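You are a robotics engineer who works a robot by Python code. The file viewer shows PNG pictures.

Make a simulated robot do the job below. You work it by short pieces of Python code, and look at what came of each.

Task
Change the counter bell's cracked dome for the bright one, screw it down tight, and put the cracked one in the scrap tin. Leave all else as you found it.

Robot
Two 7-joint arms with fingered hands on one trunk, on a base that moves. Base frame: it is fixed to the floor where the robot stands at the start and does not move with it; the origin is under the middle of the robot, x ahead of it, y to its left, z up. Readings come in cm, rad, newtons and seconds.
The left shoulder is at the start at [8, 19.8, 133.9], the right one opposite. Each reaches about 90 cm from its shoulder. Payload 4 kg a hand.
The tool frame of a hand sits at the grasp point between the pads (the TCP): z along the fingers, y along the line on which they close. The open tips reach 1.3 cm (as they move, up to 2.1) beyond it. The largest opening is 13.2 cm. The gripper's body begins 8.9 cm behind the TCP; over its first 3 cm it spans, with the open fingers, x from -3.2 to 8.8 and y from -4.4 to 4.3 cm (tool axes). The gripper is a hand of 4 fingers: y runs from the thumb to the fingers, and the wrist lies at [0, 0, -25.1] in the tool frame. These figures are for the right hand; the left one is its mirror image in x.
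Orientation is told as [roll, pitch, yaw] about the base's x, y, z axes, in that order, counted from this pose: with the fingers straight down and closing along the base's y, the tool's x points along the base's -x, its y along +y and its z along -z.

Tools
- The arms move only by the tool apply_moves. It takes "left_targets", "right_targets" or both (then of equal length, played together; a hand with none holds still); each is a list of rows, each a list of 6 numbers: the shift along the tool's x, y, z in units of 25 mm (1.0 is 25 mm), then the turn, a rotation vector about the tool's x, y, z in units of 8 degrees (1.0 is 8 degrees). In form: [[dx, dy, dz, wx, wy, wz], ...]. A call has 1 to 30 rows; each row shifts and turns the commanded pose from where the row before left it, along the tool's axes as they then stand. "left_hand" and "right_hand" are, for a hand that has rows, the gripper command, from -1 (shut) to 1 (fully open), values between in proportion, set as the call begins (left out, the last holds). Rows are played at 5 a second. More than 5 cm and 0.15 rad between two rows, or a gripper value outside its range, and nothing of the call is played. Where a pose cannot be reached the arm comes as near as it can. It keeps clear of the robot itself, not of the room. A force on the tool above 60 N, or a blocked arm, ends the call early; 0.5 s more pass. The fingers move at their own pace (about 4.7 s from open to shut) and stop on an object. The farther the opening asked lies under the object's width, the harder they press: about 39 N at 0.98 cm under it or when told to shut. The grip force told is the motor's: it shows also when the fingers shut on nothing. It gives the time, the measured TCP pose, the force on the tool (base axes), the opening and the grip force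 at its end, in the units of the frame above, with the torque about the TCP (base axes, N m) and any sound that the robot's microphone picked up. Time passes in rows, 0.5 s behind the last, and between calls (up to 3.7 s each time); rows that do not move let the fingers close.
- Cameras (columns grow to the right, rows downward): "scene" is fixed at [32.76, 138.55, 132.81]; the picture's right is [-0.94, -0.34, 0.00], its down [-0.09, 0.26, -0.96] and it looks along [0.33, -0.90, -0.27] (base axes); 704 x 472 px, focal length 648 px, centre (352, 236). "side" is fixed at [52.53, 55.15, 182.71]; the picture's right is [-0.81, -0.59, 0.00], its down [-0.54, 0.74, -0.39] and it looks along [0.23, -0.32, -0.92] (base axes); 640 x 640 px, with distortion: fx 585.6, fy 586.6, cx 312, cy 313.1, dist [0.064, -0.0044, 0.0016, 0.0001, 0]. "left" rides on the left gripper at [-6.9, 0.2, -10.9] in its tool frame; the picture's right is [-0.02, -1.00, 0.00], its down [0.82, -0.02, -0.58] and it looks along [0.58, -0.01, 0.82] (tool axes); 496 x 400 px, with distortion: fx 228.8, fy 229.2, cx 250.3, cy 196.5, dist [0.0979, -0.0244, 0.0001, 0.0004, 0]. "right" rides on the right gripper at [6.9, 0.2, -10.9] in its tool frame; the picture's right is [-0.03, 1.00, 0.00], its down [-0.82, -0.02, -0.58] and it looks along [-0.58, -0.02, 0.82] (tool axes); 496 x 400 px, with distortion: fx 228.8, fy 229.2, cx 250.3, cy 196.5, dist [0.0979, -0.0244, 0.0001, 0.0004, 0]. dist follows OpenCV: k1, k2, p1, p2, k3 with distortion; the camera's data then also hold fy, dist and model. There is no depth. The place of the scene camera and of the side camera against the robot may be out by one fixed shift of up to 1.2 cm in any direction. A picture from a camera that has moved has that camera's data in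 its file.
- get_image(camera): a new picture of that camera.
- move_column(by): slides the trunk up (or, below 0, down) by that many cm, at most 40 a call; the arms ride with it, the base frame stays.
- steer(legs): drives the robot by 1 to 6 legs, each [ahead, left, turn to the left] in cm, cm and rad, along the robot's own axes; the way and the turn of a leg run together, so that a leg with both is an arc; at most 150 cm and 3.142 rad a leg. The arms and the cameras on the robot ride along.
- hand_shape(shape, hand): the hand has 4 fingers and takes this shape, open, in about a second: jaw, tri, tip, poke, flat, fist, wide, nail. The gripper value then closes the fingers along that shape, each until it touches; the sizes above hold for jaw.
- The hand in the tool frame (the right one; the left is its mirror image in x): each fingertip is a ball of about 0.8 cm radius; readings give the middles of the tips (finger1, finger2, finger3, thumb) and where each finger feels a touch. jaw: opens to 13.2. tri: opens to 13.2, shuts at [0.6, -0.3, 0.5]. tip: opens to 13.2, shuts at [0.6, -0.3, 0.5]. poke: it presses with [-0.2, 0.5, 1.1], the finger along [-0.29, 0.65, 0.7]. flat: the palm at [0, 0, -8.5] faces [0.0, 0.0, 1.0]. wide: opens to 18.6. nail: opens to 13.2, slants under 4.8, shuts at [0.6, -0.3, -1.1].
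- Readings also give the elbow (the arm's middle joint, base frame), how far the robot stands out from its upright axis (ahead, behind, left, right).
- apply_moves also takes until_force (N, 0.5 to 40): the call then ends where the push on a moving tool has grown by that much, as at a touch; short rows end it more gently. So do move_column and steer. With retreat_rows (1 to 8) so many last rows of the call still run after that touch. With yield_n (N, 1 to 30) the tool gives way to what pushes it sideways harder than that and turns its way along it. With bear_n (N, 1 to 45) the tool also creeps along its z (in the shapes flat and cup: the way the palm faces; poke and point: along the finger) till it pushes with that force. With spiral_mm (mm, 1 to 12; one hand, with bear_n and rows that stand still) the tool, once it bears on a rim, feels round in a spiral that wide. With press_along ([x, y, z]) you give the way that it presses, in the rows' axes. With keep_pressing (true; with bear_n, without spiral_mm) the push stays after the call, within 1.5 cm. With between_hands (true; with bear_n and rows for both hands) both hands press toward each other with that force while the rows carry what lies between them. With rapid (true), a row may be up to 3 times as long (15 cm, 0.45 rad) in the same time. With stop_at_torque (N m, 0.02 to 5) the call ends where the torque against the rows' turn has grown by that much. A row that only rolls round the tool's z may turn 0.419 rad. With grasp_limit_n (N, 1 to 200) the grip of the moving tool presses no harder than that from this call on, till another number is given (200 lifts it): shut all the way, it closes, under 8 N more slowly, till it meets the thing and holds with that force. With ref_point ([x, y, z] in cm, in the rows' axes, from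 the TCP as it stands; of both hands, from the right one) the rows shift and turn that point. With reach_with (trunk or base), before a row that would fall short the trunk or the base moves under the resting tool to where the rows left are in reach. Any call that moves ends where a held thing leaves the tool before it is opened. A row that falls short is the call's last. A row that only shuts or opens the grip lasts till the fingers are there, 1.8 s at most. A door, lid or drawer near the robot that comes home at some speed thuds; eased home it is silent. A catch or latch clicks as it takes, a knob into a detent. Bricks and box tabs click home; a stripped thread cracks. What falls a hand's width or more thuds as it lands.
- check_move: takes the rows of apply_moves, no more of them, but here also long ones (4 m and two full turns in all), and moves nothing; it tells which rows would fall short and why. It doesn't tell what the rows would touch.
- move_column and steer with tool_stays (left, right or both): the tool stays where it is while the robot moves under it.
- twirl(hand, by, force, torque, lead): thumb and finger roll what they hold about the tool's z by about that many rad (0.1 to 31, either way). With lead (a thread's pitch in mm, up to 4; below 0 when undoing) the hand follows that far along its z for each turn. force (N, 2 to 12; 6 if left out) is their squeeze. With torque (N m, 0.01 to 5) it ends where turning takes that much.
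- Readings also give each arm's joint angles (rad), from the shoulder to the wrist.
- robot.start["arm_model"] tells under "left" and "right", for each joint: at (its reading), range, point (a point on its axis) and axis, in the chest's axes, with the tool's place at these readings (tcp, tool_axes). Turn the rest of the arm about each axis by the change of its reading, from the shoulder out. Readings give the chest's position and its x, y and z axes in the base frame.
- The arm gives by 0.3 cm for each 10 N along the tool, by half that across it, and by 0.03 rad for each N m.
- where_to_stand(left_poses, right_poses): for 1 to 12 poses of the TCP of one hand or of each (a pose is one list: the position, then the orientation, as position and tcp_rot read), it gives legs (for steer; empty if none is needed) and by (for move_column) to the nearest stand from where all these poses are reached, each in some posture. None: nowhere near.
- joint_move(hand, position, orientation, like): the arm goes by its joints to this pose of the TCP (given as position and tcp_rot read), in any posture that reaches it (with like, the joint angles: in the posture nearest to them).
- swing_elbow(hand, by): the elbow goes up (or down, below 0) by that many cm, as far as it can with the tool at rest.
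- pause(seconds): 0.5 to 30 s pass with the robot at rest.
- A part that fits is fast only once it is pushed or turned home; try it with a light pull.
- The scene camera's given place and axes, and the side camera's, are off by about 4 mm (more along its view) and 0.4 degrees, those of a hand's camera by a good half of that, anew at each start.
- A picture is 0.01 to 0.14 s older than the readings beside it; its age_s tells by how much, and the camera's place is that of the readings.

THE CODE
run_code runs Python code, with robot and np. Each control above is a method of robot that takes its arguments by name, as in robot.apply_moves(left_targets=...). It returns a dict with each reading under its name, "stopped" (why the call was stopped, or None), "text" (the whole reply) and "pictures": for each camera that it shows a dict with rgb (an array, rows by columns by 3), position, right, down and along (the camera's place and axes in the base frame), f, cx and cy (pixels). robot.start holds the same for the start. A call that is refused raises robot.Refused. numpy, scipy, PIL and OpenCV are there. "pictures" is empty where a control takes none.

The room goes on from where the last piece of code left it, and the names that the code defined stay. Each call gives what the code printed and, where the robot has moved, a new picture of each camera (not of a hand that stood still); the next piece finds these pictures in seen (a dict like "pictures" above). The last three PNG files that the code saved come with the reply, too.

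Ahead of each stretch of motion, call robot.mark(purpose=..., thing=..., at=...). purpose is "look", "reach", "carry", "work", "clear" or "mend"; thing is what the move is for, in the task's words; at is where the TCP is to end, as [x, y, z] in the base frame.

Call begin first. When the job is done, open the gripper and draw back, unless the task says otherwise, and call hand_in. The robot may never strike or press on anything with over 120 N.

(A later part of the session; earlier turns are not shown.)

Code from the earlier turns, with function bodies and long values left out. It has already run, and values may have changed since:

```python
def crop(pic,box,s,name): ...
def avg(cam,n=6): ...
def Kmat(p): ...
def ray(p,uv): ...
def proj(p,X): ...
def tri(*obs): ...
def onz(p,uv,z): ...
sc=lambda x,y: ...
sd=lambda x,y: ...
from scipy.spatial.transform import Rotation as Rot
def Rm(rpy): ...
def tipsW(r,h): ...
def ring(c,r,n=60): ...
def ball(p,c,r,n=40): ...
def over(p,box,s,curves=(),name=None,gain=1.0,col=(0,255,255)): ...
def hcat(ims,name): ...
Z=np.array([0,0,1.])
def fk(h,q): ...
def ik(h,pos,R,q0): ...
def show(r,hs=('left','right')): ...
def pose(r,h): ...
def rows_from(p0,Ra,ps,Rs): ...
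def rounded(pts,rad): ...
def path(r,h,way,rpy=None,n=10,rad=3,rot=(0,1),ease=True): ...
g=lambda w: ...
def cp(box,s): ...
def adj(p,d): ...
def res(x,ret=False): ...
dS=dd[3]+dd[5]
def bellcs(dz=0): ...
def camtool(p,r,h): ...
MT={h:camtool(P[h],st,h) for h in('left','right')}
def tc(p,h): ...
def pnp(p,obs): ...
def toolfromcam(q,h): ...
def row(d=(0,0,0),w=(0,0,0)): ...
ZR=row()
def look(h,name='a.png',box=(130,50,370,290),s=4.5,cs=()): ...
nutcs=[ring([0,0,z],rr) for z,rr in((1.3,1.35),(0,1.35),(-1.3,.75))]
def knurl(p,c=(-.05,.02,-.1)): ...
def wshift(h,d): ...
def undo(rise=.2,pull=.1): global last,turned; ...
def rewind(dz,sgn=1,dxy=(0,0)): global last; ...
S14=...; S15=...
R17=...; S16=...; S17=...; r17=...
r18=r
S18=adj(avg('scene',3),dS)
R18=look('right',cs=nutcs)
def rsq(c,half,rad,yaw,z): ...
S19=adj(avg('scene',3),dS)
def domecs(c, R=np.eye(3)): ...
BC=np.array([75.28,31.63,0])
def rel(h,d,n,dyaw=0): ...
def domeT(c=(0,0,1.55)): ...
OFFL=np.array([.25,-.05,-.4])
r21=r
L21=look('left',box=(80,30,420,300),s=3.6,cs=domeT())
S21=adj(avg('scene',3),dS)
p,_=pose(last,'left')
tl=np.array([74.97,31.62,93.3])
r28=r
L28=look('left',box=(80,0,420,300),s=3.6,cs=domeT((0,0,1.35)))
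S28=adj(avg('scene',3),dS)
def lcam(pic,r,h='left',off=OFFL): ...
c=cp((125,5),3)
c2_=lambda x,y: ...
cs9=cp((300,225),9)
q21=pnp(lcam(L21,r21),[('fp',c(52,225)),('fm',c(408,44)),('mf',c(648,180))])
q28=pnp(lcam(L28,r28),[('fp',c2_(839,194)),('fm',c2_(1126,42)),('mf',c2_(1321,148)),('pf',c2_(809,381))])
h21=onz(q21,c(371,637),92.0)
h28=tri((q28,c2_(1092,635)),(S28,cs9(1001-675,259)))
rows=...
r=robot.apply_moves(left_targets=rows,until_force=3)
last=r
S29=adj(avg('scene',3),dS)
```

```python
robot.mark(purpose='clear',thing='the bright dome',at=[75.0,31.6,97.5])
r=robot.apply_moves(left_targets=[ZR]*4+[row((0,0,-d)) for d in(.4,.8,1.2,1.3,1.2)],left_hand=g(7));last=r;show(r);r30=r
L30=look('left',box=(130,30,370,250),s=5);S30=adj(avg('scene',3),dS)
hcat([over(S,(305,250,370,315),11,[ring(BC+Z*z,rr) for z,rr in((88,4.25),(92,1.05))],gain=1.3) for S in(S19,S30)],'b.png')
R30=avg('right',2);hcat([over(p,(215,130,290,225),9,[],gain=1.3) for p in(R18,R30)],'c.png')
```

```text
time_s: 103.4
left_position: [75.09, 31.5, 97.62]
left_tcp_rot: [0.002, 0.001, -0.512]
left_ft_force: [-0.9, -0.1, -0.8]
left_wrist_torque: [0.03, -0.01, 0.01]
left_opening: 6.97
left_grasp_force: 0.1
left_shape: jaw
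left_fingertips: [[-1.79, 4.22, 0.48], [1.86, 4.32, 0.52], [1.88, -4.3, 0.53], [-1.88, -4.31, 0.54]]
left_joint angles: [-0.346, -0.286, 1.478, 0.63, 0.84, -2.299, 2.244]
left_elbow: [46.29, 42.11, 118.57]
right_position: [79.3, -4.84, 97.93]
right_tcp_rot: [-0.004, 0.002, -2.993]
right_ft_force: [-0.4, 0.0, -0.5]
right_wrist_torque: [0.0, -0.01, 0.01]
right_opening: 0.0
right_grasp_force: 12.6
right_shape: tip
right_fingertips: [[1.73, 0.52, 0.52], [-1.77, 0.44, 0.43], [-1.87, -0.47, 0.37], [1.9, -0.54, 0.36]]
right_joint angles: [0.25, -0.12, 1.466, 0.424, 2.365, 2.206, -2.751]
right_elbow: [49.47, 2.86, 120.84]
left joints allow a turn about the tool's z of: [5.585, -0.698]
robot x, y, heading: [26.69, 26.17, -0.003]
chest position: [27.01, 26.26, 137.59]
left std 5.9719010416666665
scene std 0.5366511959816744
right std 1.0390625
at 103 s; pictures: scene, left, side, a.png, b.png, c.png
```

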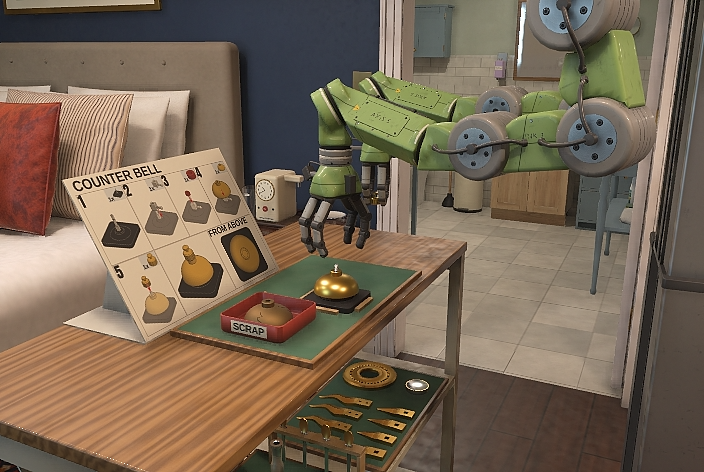

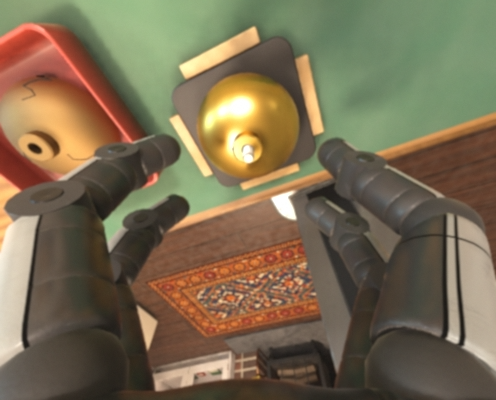

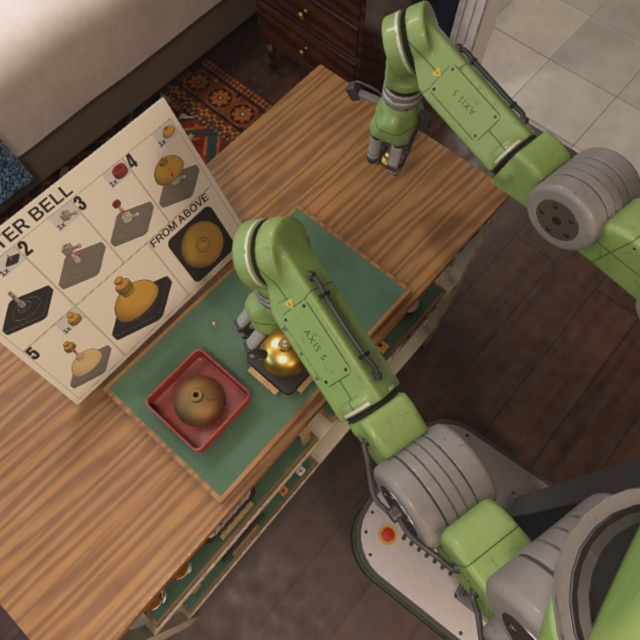

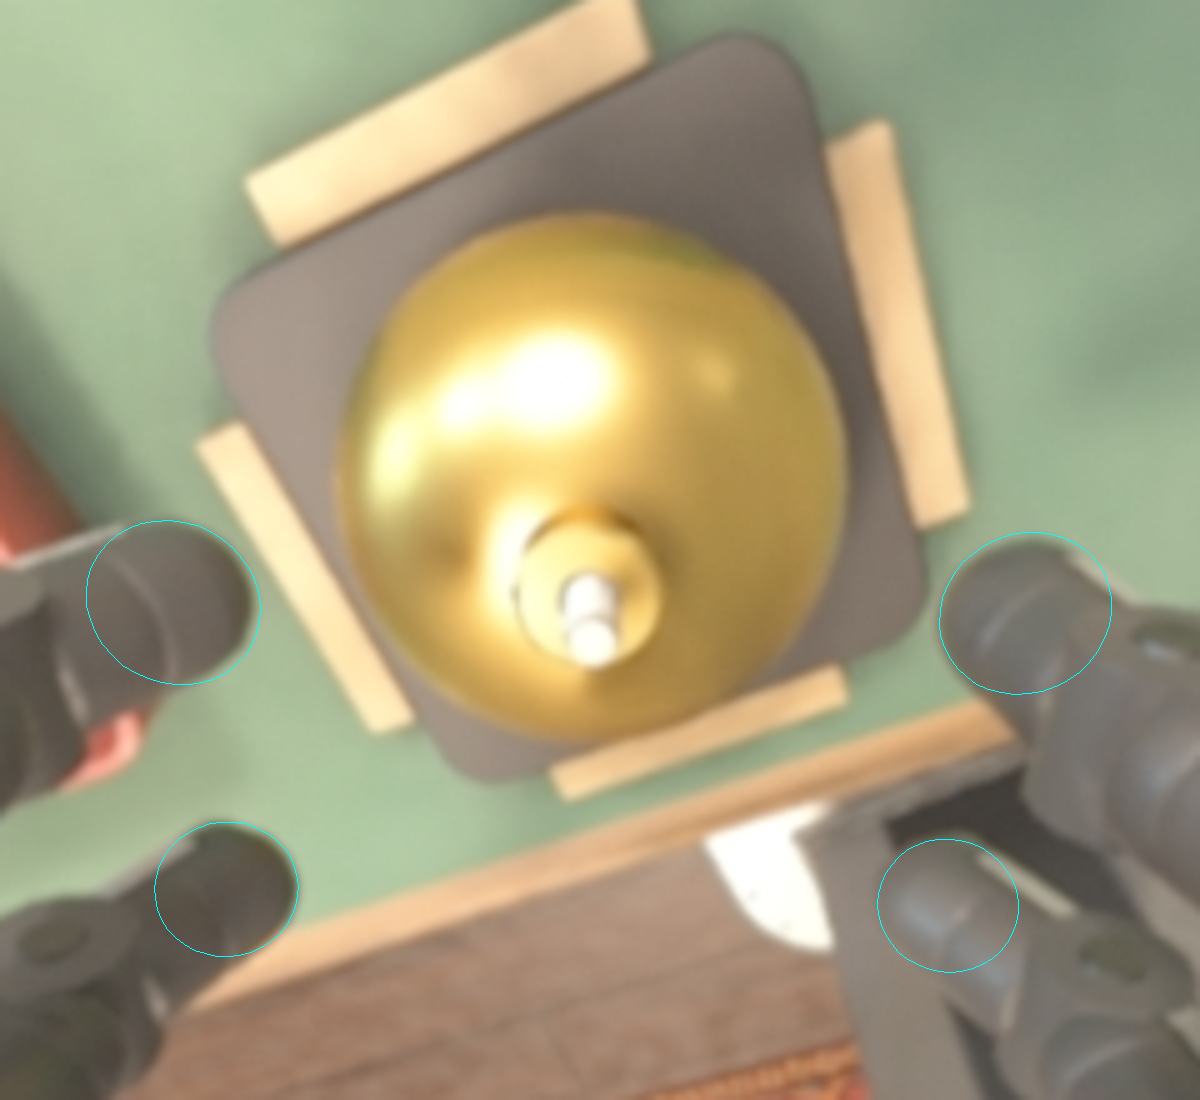

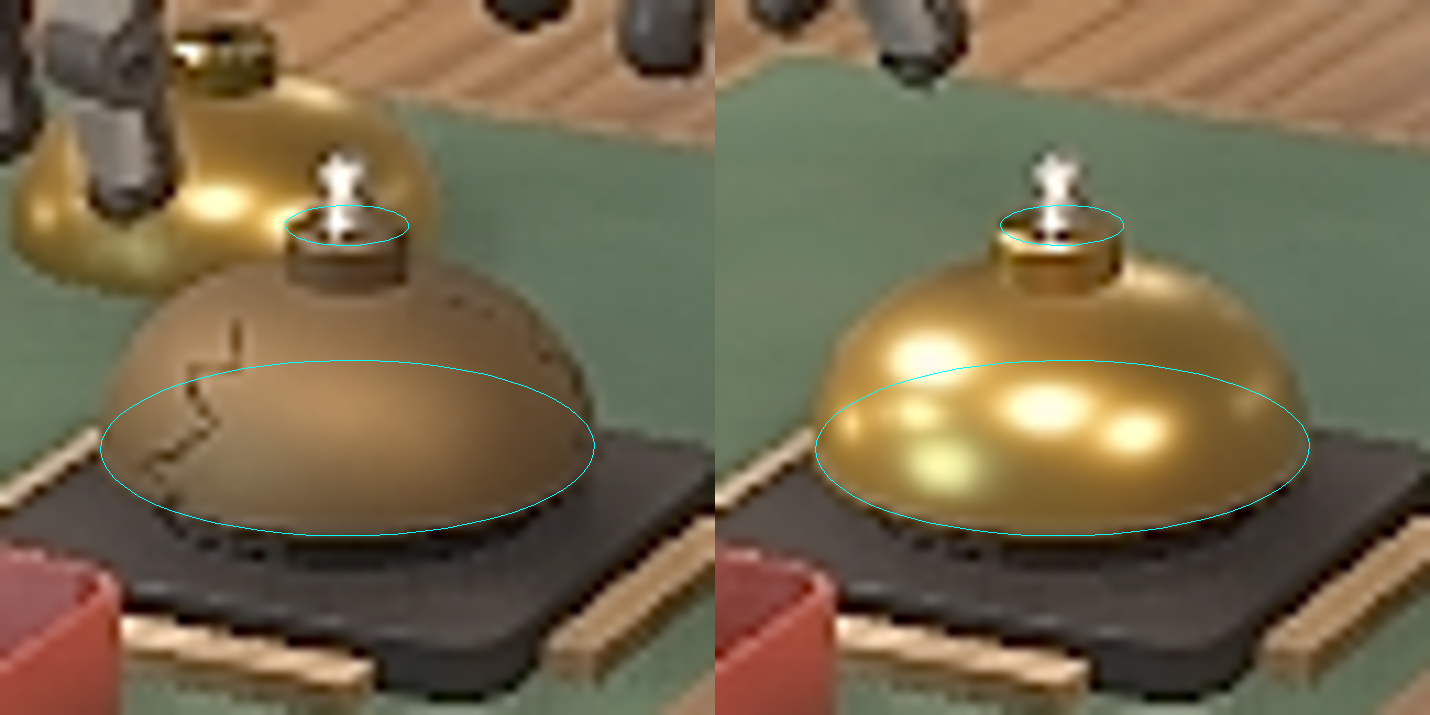

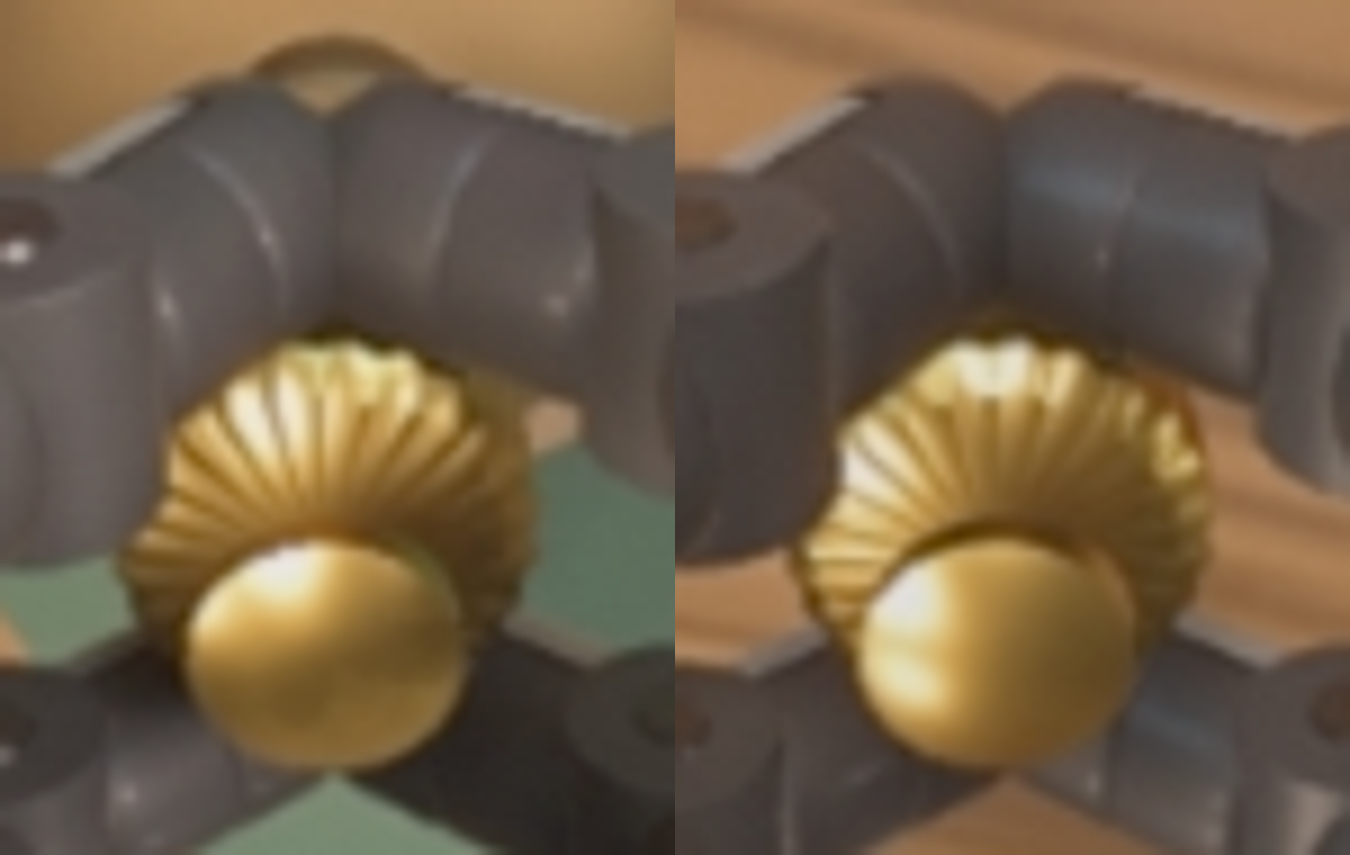

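```python
fake={'right_position':[79,-5,98],'right_tcp_rot':[0,0,-3.0]}
p18=np.array(r18['right_position']);tr=p18+[0,0,-1.6]
rowsR=[ZR]*2+path(fake,'right',[[78.5,18,99],p18+[0,0,1.0],tr],r18['right_tcp_rot'],n=17,rad=6,rot=(0,.95))
rowsL=path(last,'left',[[76,48,103],[72,66,103]],[0,0,0],n=16,rad=8)+[ZR]*3
print(robot.check_move(left_targets=rowsL,right_targets=rowsR)['text'])
robot.mark(purpose='carry',thing="the counter bell's cap nut",at=[75.0,31.6,93.8])
r=robot.apply_moves(left_targets=rowsL,right_targets=rowsR,left_hand=1);last=r;show(r);r31=r
R31=avg('right',2);S31=adj(avg('scene',3),dS)
hcat([over(p,(160,15,345,230),4,[],gain=1.3) for p in(R17,R31)],'a.png')
hcat([over(S,(315,235,360,290),11,[np.array([BC+Z*86,BC+Z*101])],gain=1.4) for S in(S17,S18,S31)],'b.png')
```

```text
every row is in reach
left fingertips at the last pose, as now bent (base frame): [[73.6, 70.3, 102.5], [70.0, 70.4, 102.5], [70.0, 61.9, 102.4], [73.7, 61.8, 102.5]]
right fingertips at the last pose, as now bent (base frame): [[76.2, 32.9, 94.8], [74.3, 29.8, 94.9], [73.5, 30.3, 94.9], [75.4, 33.5, 94.9]]
time_s: 108.3
left_position: [71.83, 66.14, 103.09]
left_tcp_rot: [0.001, 0.007, 0.0]
left_ft_force: [0.2, 0.2, 1.0]
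left_wrist_torque: [-0.02, 0.01, -0.01]
left_opening: 13.11
left_grasp_force: 0.1
left_shape: jaw
left_fingertips: [[-1.76, 7.42, 0.51], [1.87, 7.53, 0.54], [1.81, -7.34, 0.52], [-1.83, -7.42, 0.53]]
left_joint angles: [0.496, -0.274, 1.529, 0.726, 1.079, -2.621, 2.157]
left_elbow: [45.85, 51.74, 119.54]
right_position: [74.68, 31.66, 95.24]
right_tcp_rot: [-0.001, 0.005, -2.108]
right_ft_force: [0.4, -0.3, -0.6]
right_wrist_torque: [0.0, -0.01, 0.0]
right_opening: 0.0
right_grasp_force: 13.0
right_shape: tip
right_fingertips: [[1.73, 0.52, 0.52], [-1.77, 0.44, 0.43], [-1.87, -0.47, 0.37], [1.9, -0.54, 0.36]]
right_joint angles: [-0.56, -0.065, 1.37, 0.405, 2.423, 2.107, -2.766]
right_elbow: [48.25, 15.1, 119.65]
left joints allow a turn about the tool's z of: [5.236, -0.873]
right joints allow a turn about the tool's z of: [6.283, -0.349]
robot x, y, heading: [26.69, 26.17, -0.003]
chest position: [27.11, 26.48, 137.62]
right std 2.9880745967741937
scene std 0.5362356809428688
at 108 s; pictures: scene, right, left, side, a.png, b.png
```

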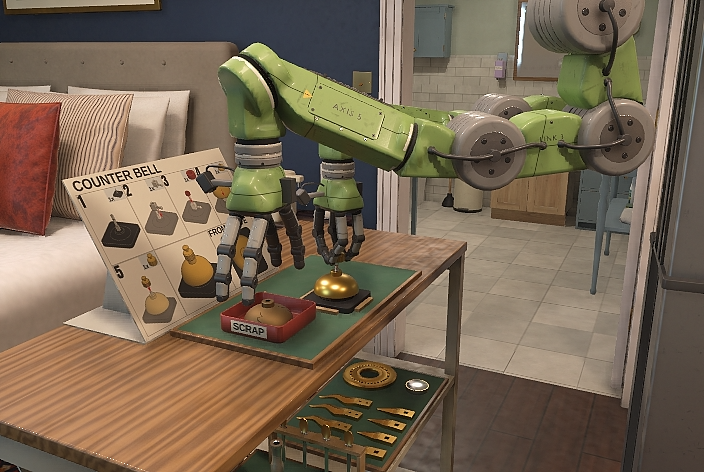

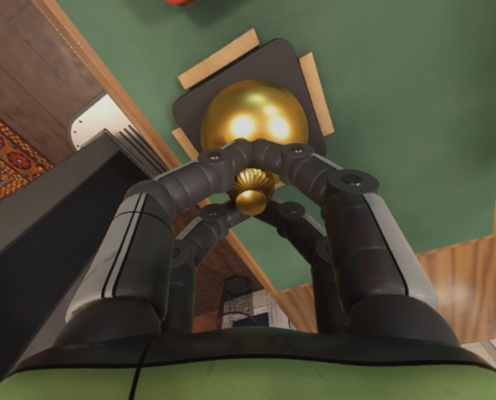

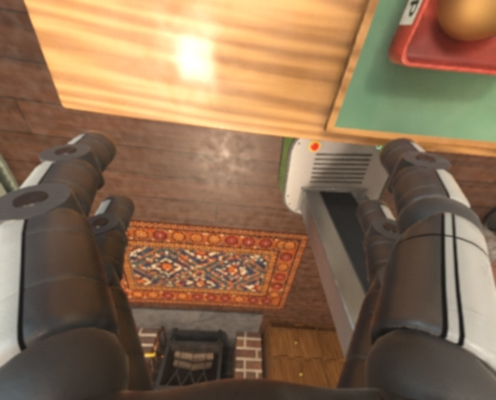

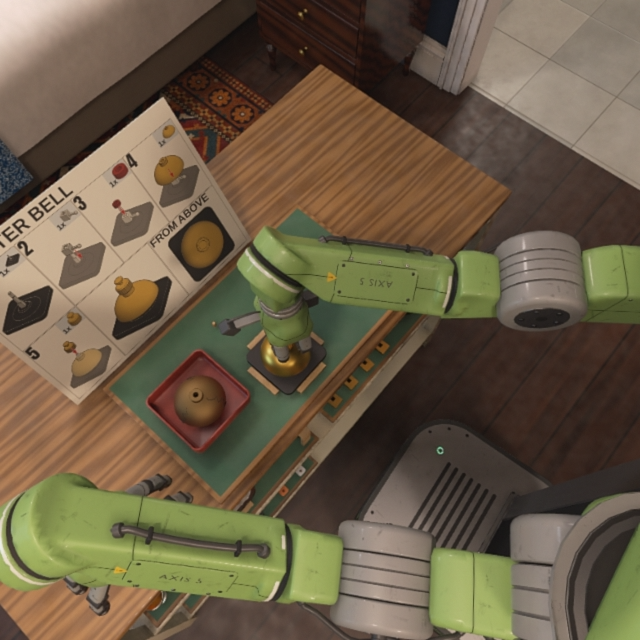

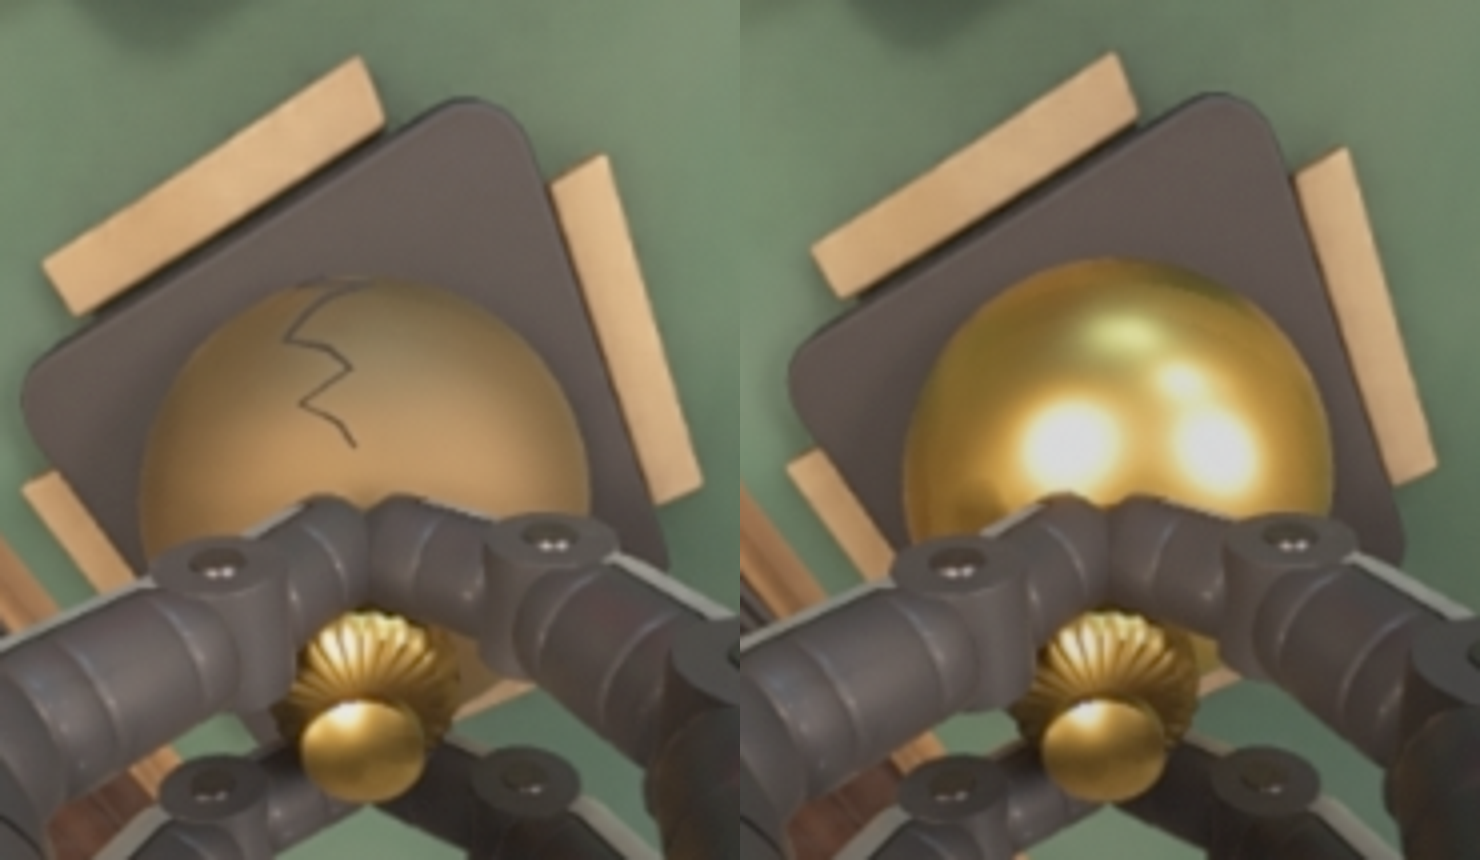

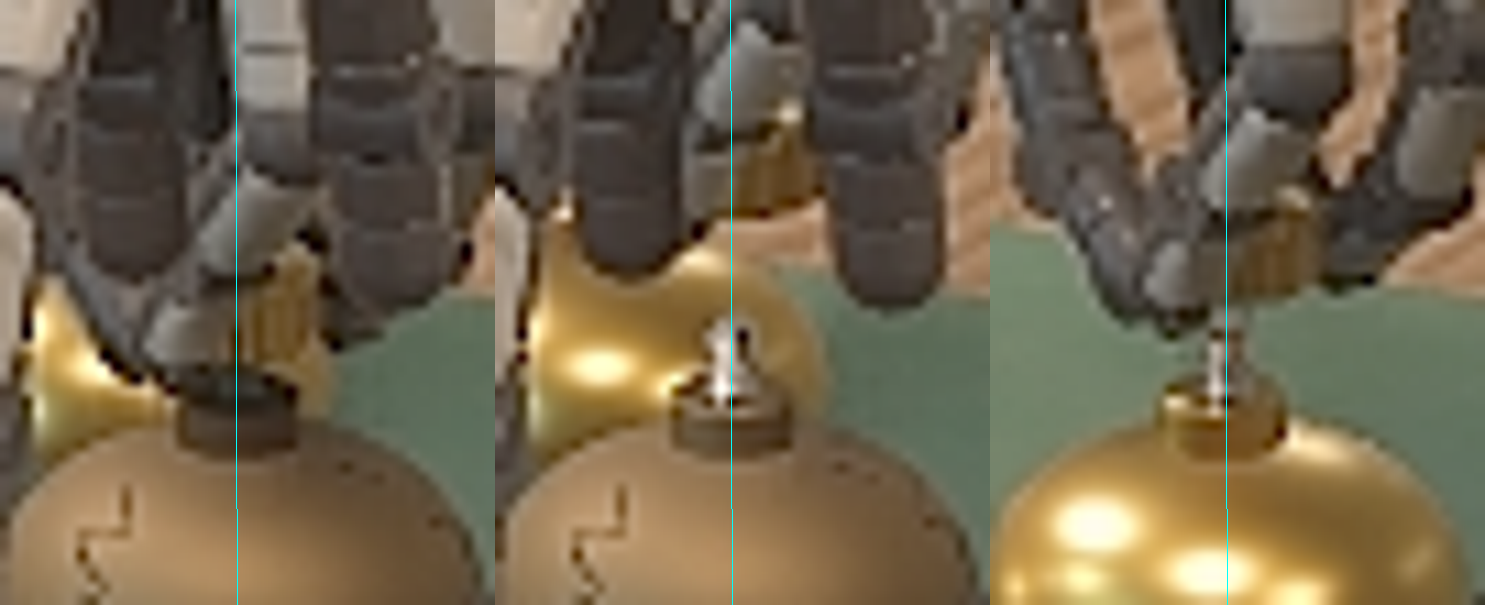

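```python
c=cp((160,15),4);c2_=lambda x,y:c(x-740,y);OFFR=np.array([.3,.05,-.2])
q17=pnp(lcam(R17,r17,'right',OFFR),[('fp',c(41,263)),('fm',c(360,55)),('mf',c(606,153)),('mn',c(704,485)),('pf',c(20,488))])
q31=pnp(lcam(R31,r31,'right',OFFR),[('fp',c2_(809,248)),('fm',c2_(1115,50)),('mf',c2_(1347,146)),('mn',c2_(1439,466)),('pf',c2_(785,467))])
a,Ra=toolfromcam(q17,'right');b,Rb=toolfromcam(q31,'right');print(a,b,a-b,Rot.from_matrix(Ra@Rb.T).as_rotvec())
print('btn17',onz(q17,c(364,750),95.55),'btn31',onz(q31,c2_(1104,750),95.55+b[2]-a[2]))
c=cp((130,30),5)
q30=pnp(lcam(L30,r30),[('fp',c(243,181)),('mf',c(889,117)),('mn',c(971,509)),('pf',c(193,444)),('pn',c(373,736)),('np_',c(566,802)),('nm',c(852,703))])
print('post now',onz(q30,c(592,642),93.2),onz(q30,c(589,593),92.0))
hcat([over(S,(322,243,352,275),22,[ring([b[0]+BC[0]-a[0],b[1]+BC[1]-a[1],z+b[2]-a[2]],1.35) for z in(92.95,94.25)],gain=1.5) for S in(S31,)]+[over(S31,(322,243,352,275),22,[],gain=1.5)],'b.png')
```

```text
pnp [ 5.71  -4.753  4.769 -0.136  0.004 -0.953] 317.8079607806103
pnp [ 5.822 -4.461  6.443 -0.112  0.002 -0.901] 300.39739281617597
[77.014 31.21  99.19 ] [ 77.065  31.332 101.946] [-0.051 -0.122 -2.756] [-0.023  0.015 -0.059]
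btn17 [72.704 30.637 95.55 ] btn31 [72.913 30.608 98.306]
pnp [-0.015  0.054 -0.09  -0.    -0.001  0.001] 1.6473884352362944
post now [75.216 31.607 93.2  ] [75.406 31.57  92.   ]
at 108 s; pictures: b.png
```

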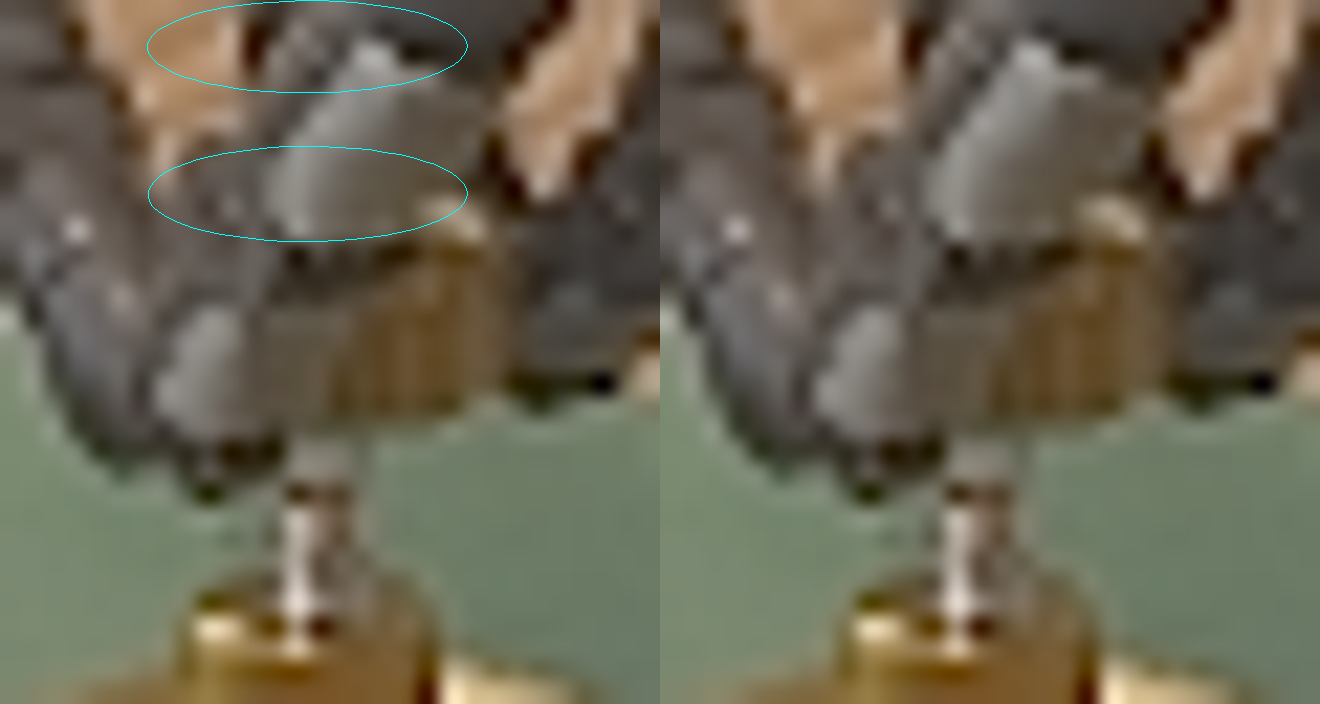

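```python
c=cp((160,15),4);c2_=lambda x,y:c(x-740,y)
q17=pnp(lcam(R17,r17,'right',OFFR),[('pn',c(41,263)),('pf',c(360,55)),('fp',c(606,153)),('fm',c(704,485)),('np_',c(20,488))])
q31=pnp(lcam(R31,r31,'right',OFFR),[('pn',c2_(809,248)),('pf',c2_(1115,50)),('fp',c2_(1347,146)),('fm',c2_(1439,466)),('np_',c2_(785,467))])
a,Ra=toolfromcam(q17,'right');b,Rb=toolfromcam(q31,'right');print(a,b,a-b,Rot.from_matrix(Ra@Rb.T).as_rotvec())
print('btn17',onz(q17,c(364,750),95.55),'btn31',onz(q31,c2_(1104,750),95.55+b[2]-a[2]))
hcat([over(S,(322,243,352,275),22,[ring([b[0]+BC[0]-a[0],b[1]+BC[1]-a[1],z+b[2]-a[2]],1.35) for z in(92.95,94.25)],gain=1.5) for S in(S31,)]+[over(S17,(322,243,352,275),22,[ring(BC+Z*z,1.35) for z in(92.95,94.25)],gain=1.5)],'b.png')
```

```text
pnp [ 0.121  0.084  0.416 -0.     0.     0.002] 2.2856590128579057
pnp [ 0.15   0.039  0.296 -0.    -0.     0.001] 1.633603189914794
[75.397 31.719 94.252] [75.167 31.746 95.326] [ 0.23  -0.028 -1.073] [-0.005  0.003 -0.005]
btn17 [75.26  31.615 95.55 ] btn31 [75.027 31.636 96.623]
at 108 s; pictures: b.png
```

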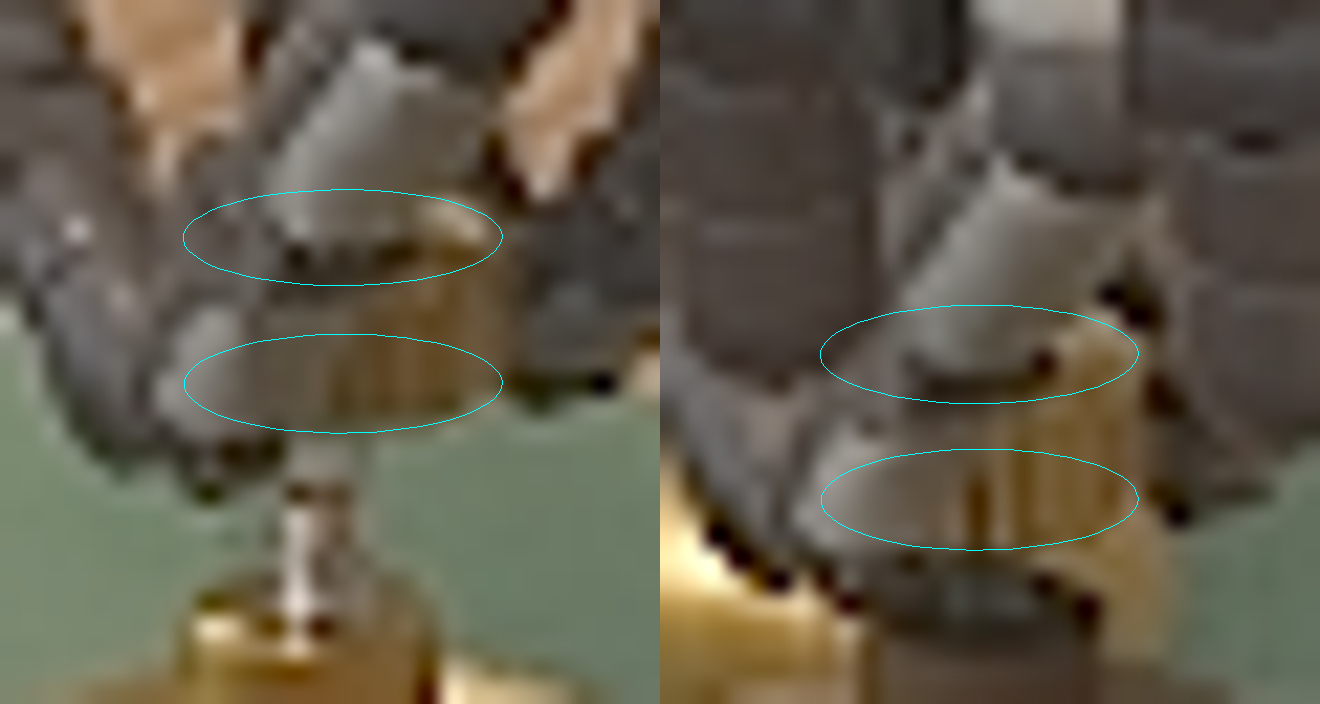

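```python
rows=[row(wshift('right',(.12,-.015,-.15)))]*2+[row(wshift('right',(0,0,-.17)))]*3+[row(wshift('right',(0,0,-.11)))]*9
r=robot.apply_moves(right_targets=rows,until_force=2.5);last=r;show(r,['right']);r32=r
R32=avg('right',2);S32=adj(avg('scene',3),dS)
hcat([over(p,(160,15,345,230),4,[],gain=1.3) for p in(R17,R32)],'a.png')
hcat([over(S,(322,248,352,280),16,[ring(BC+Z*z,1.35) for z in(92.6,93.9)],gain=1.4) for S in(S17,S15,S32)],'b.png')
```

```text
time_s: 111.6
right_position: [75.11, 31.64, 93.77]
right_tcp_rot: [-0.001, 0.003, -2.108]
right_ft_force: [-0.3, 1.3, -0.4]
right_wrist_torque: [-0.01, 0.02, -0.04]
right_opening: 0.0
right_grasp_force: 14.9
right_shape: tip
right_fingertips: [[1.8, 0.37, 0.4], [-1.77, 0.44, 0.43], [-1.87, -0.47, 0.37], [1.86, -0.4, 0.33]]
right_joint angles: [-0.555, -0.044, 1.316, 0.408, 2.447, 2.063, -2.745]
right_elbow: [48.62, 15.21, 119.15]
right joints allow a turn about the tool's z of: [6.109, -0.349]
robot x, y, heading: [26.69, 26.17, -0.003]
chest position: [27.1, 26.5, 137.62]
stopped in row 14 (right hand): the force on the tool changed by as much as was asked; the commanded pose now lies on the row's line, as far along as the tool got
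right std 3.719685819892473
scene std 0.5360314009587344
at 112 s; pictures: scene, right, side, a.png, b.png
```

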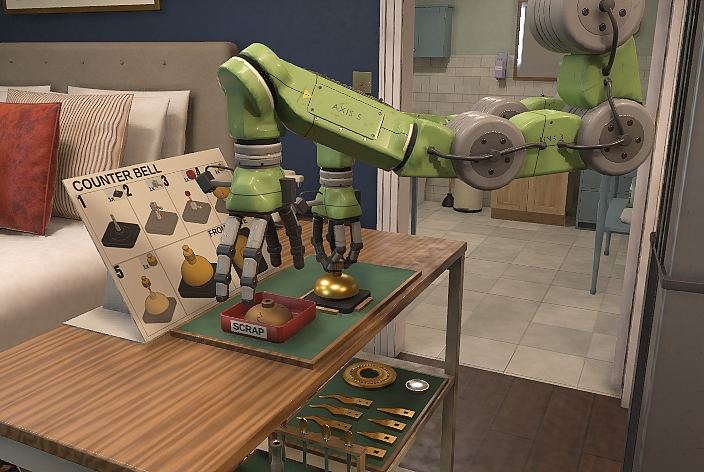

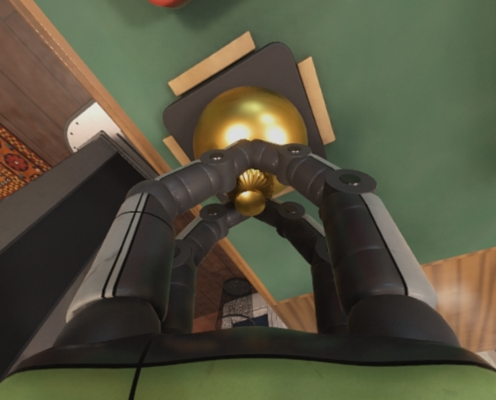

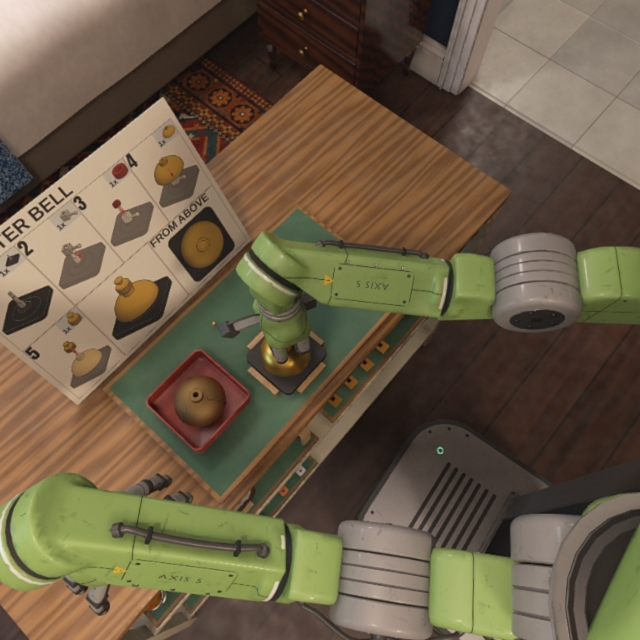

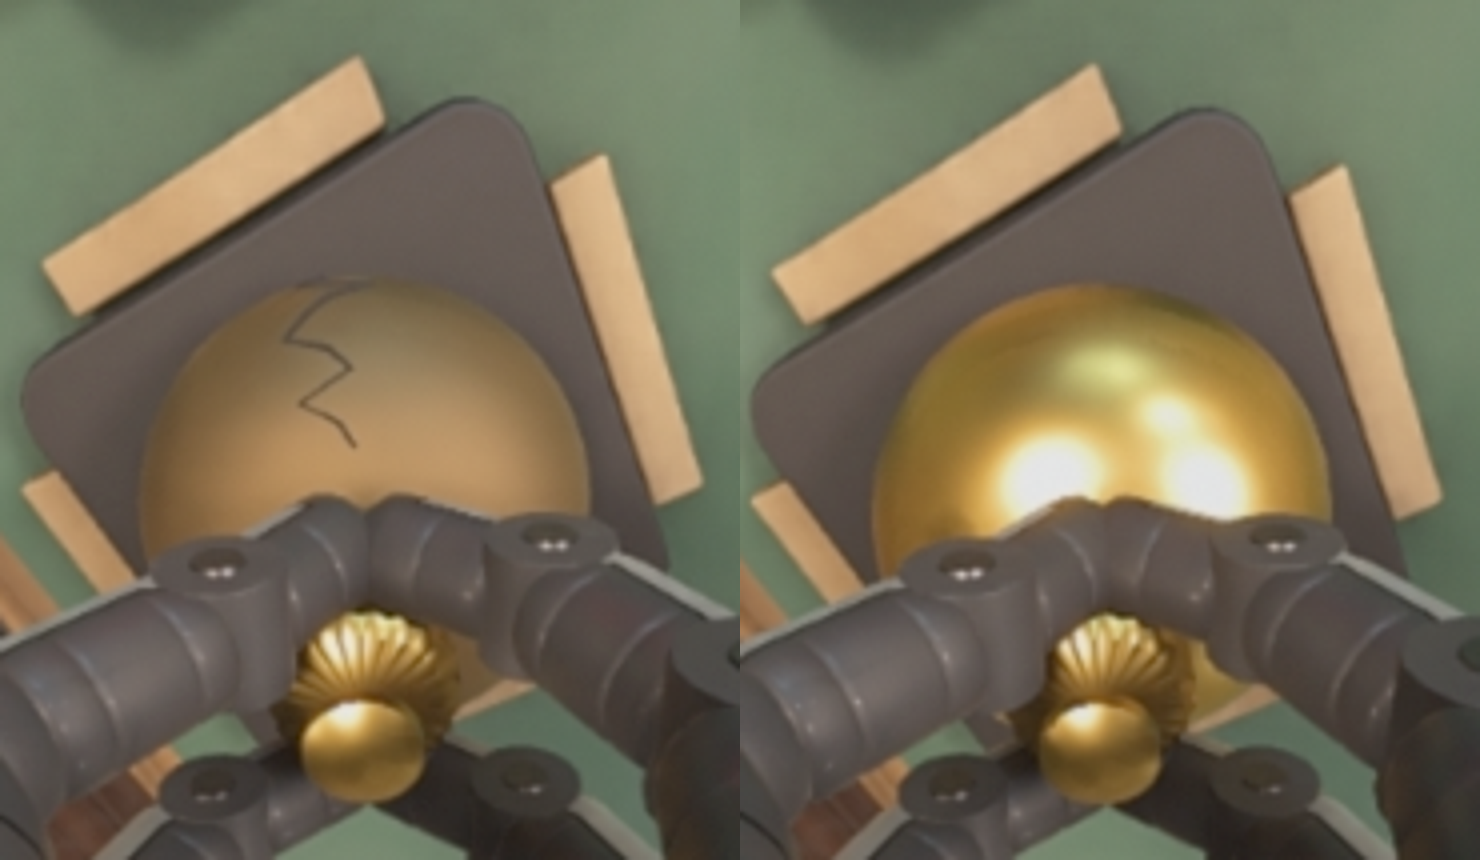

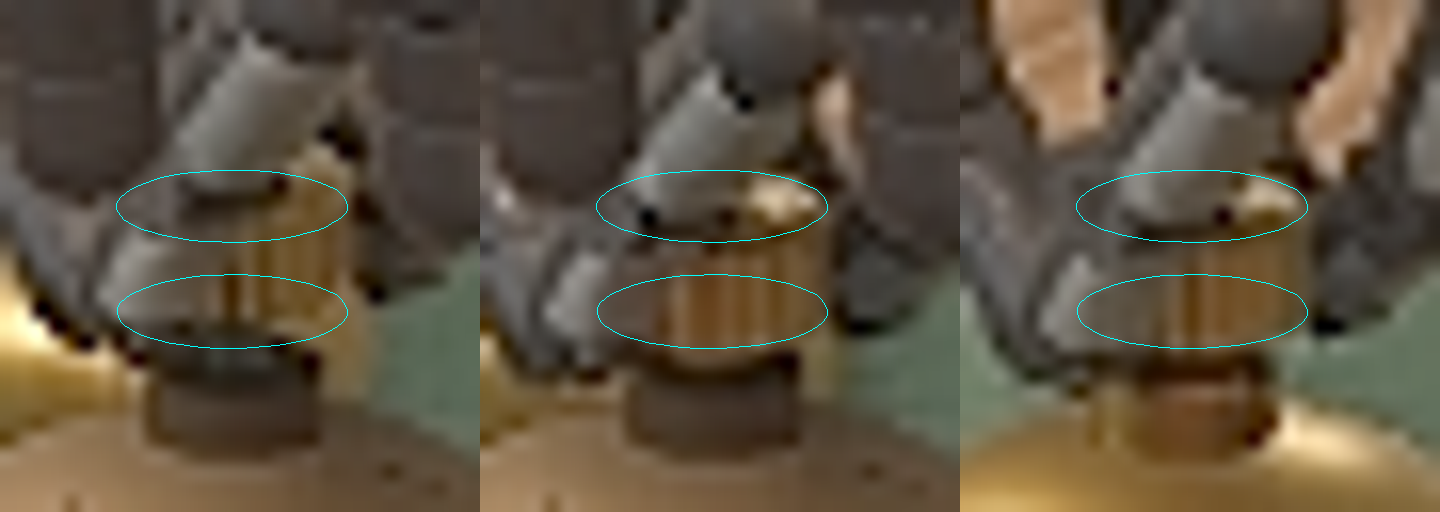

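```python
robot.mark(purpose='work',thing="the counter bell's cap nut",at=[75.0,31.6,93.25])
rows=[row((0,-.03,.04),(0,0,.12)),row((0,-.03,.04),(0,0,.14))]+[row((0,0,.008),(0,0,.34))]*16+[ZR]*2
r=robot.apply_moves(right_targets=rows,stop_at_torque=.15);last=r;show(r,['right']);r33=r
R33=look('right',cs=nutcs);S33=adj(avg('scene',3),dS)
hcat([over(S,(322,248,352,280),16,bellcs()[:3],gain=1.4) for S in(S16,S14,S33)],'b.png')
```

```text
time_s: 115.7
right_position: [74.98, 31.73, 93.43]
right_tcp_rot: [0.002, 0.003, -1.529]
right_ft_force: [-1.8, 1.9, -0.9]
right_mean force: [-0.57, 1.53, -0.96]
right_wrist_torque: [0.03, 0.04, 0.0]
right_opening: 0.0
right_grasp_force: 17.7
right_shape: tip
right_fingertips: [[1.83, -0.03, 0.14], [-1.75, 0.83, 0.64], [-1.82, 0.04, 0.25], [1.82, -0.55, 0.54]]
right_joint angles: [-0.557, 0.236, 0.466, 1.253, 2.126, 2.543, 2.641]
right_elbow: [49.4, 15.62, 110.88]
right joints allow a turn about the tool's z of: [0.349, -5.934]
robot x, y, heading: [26.69, 26.17, -0.003]
chest position: [27.08, 26.52, 137.66]
right std 2.7897807459677417
scene std 0.5358603474523941
at 116 s; pictures: scene, right, side, a.png, b.png
```

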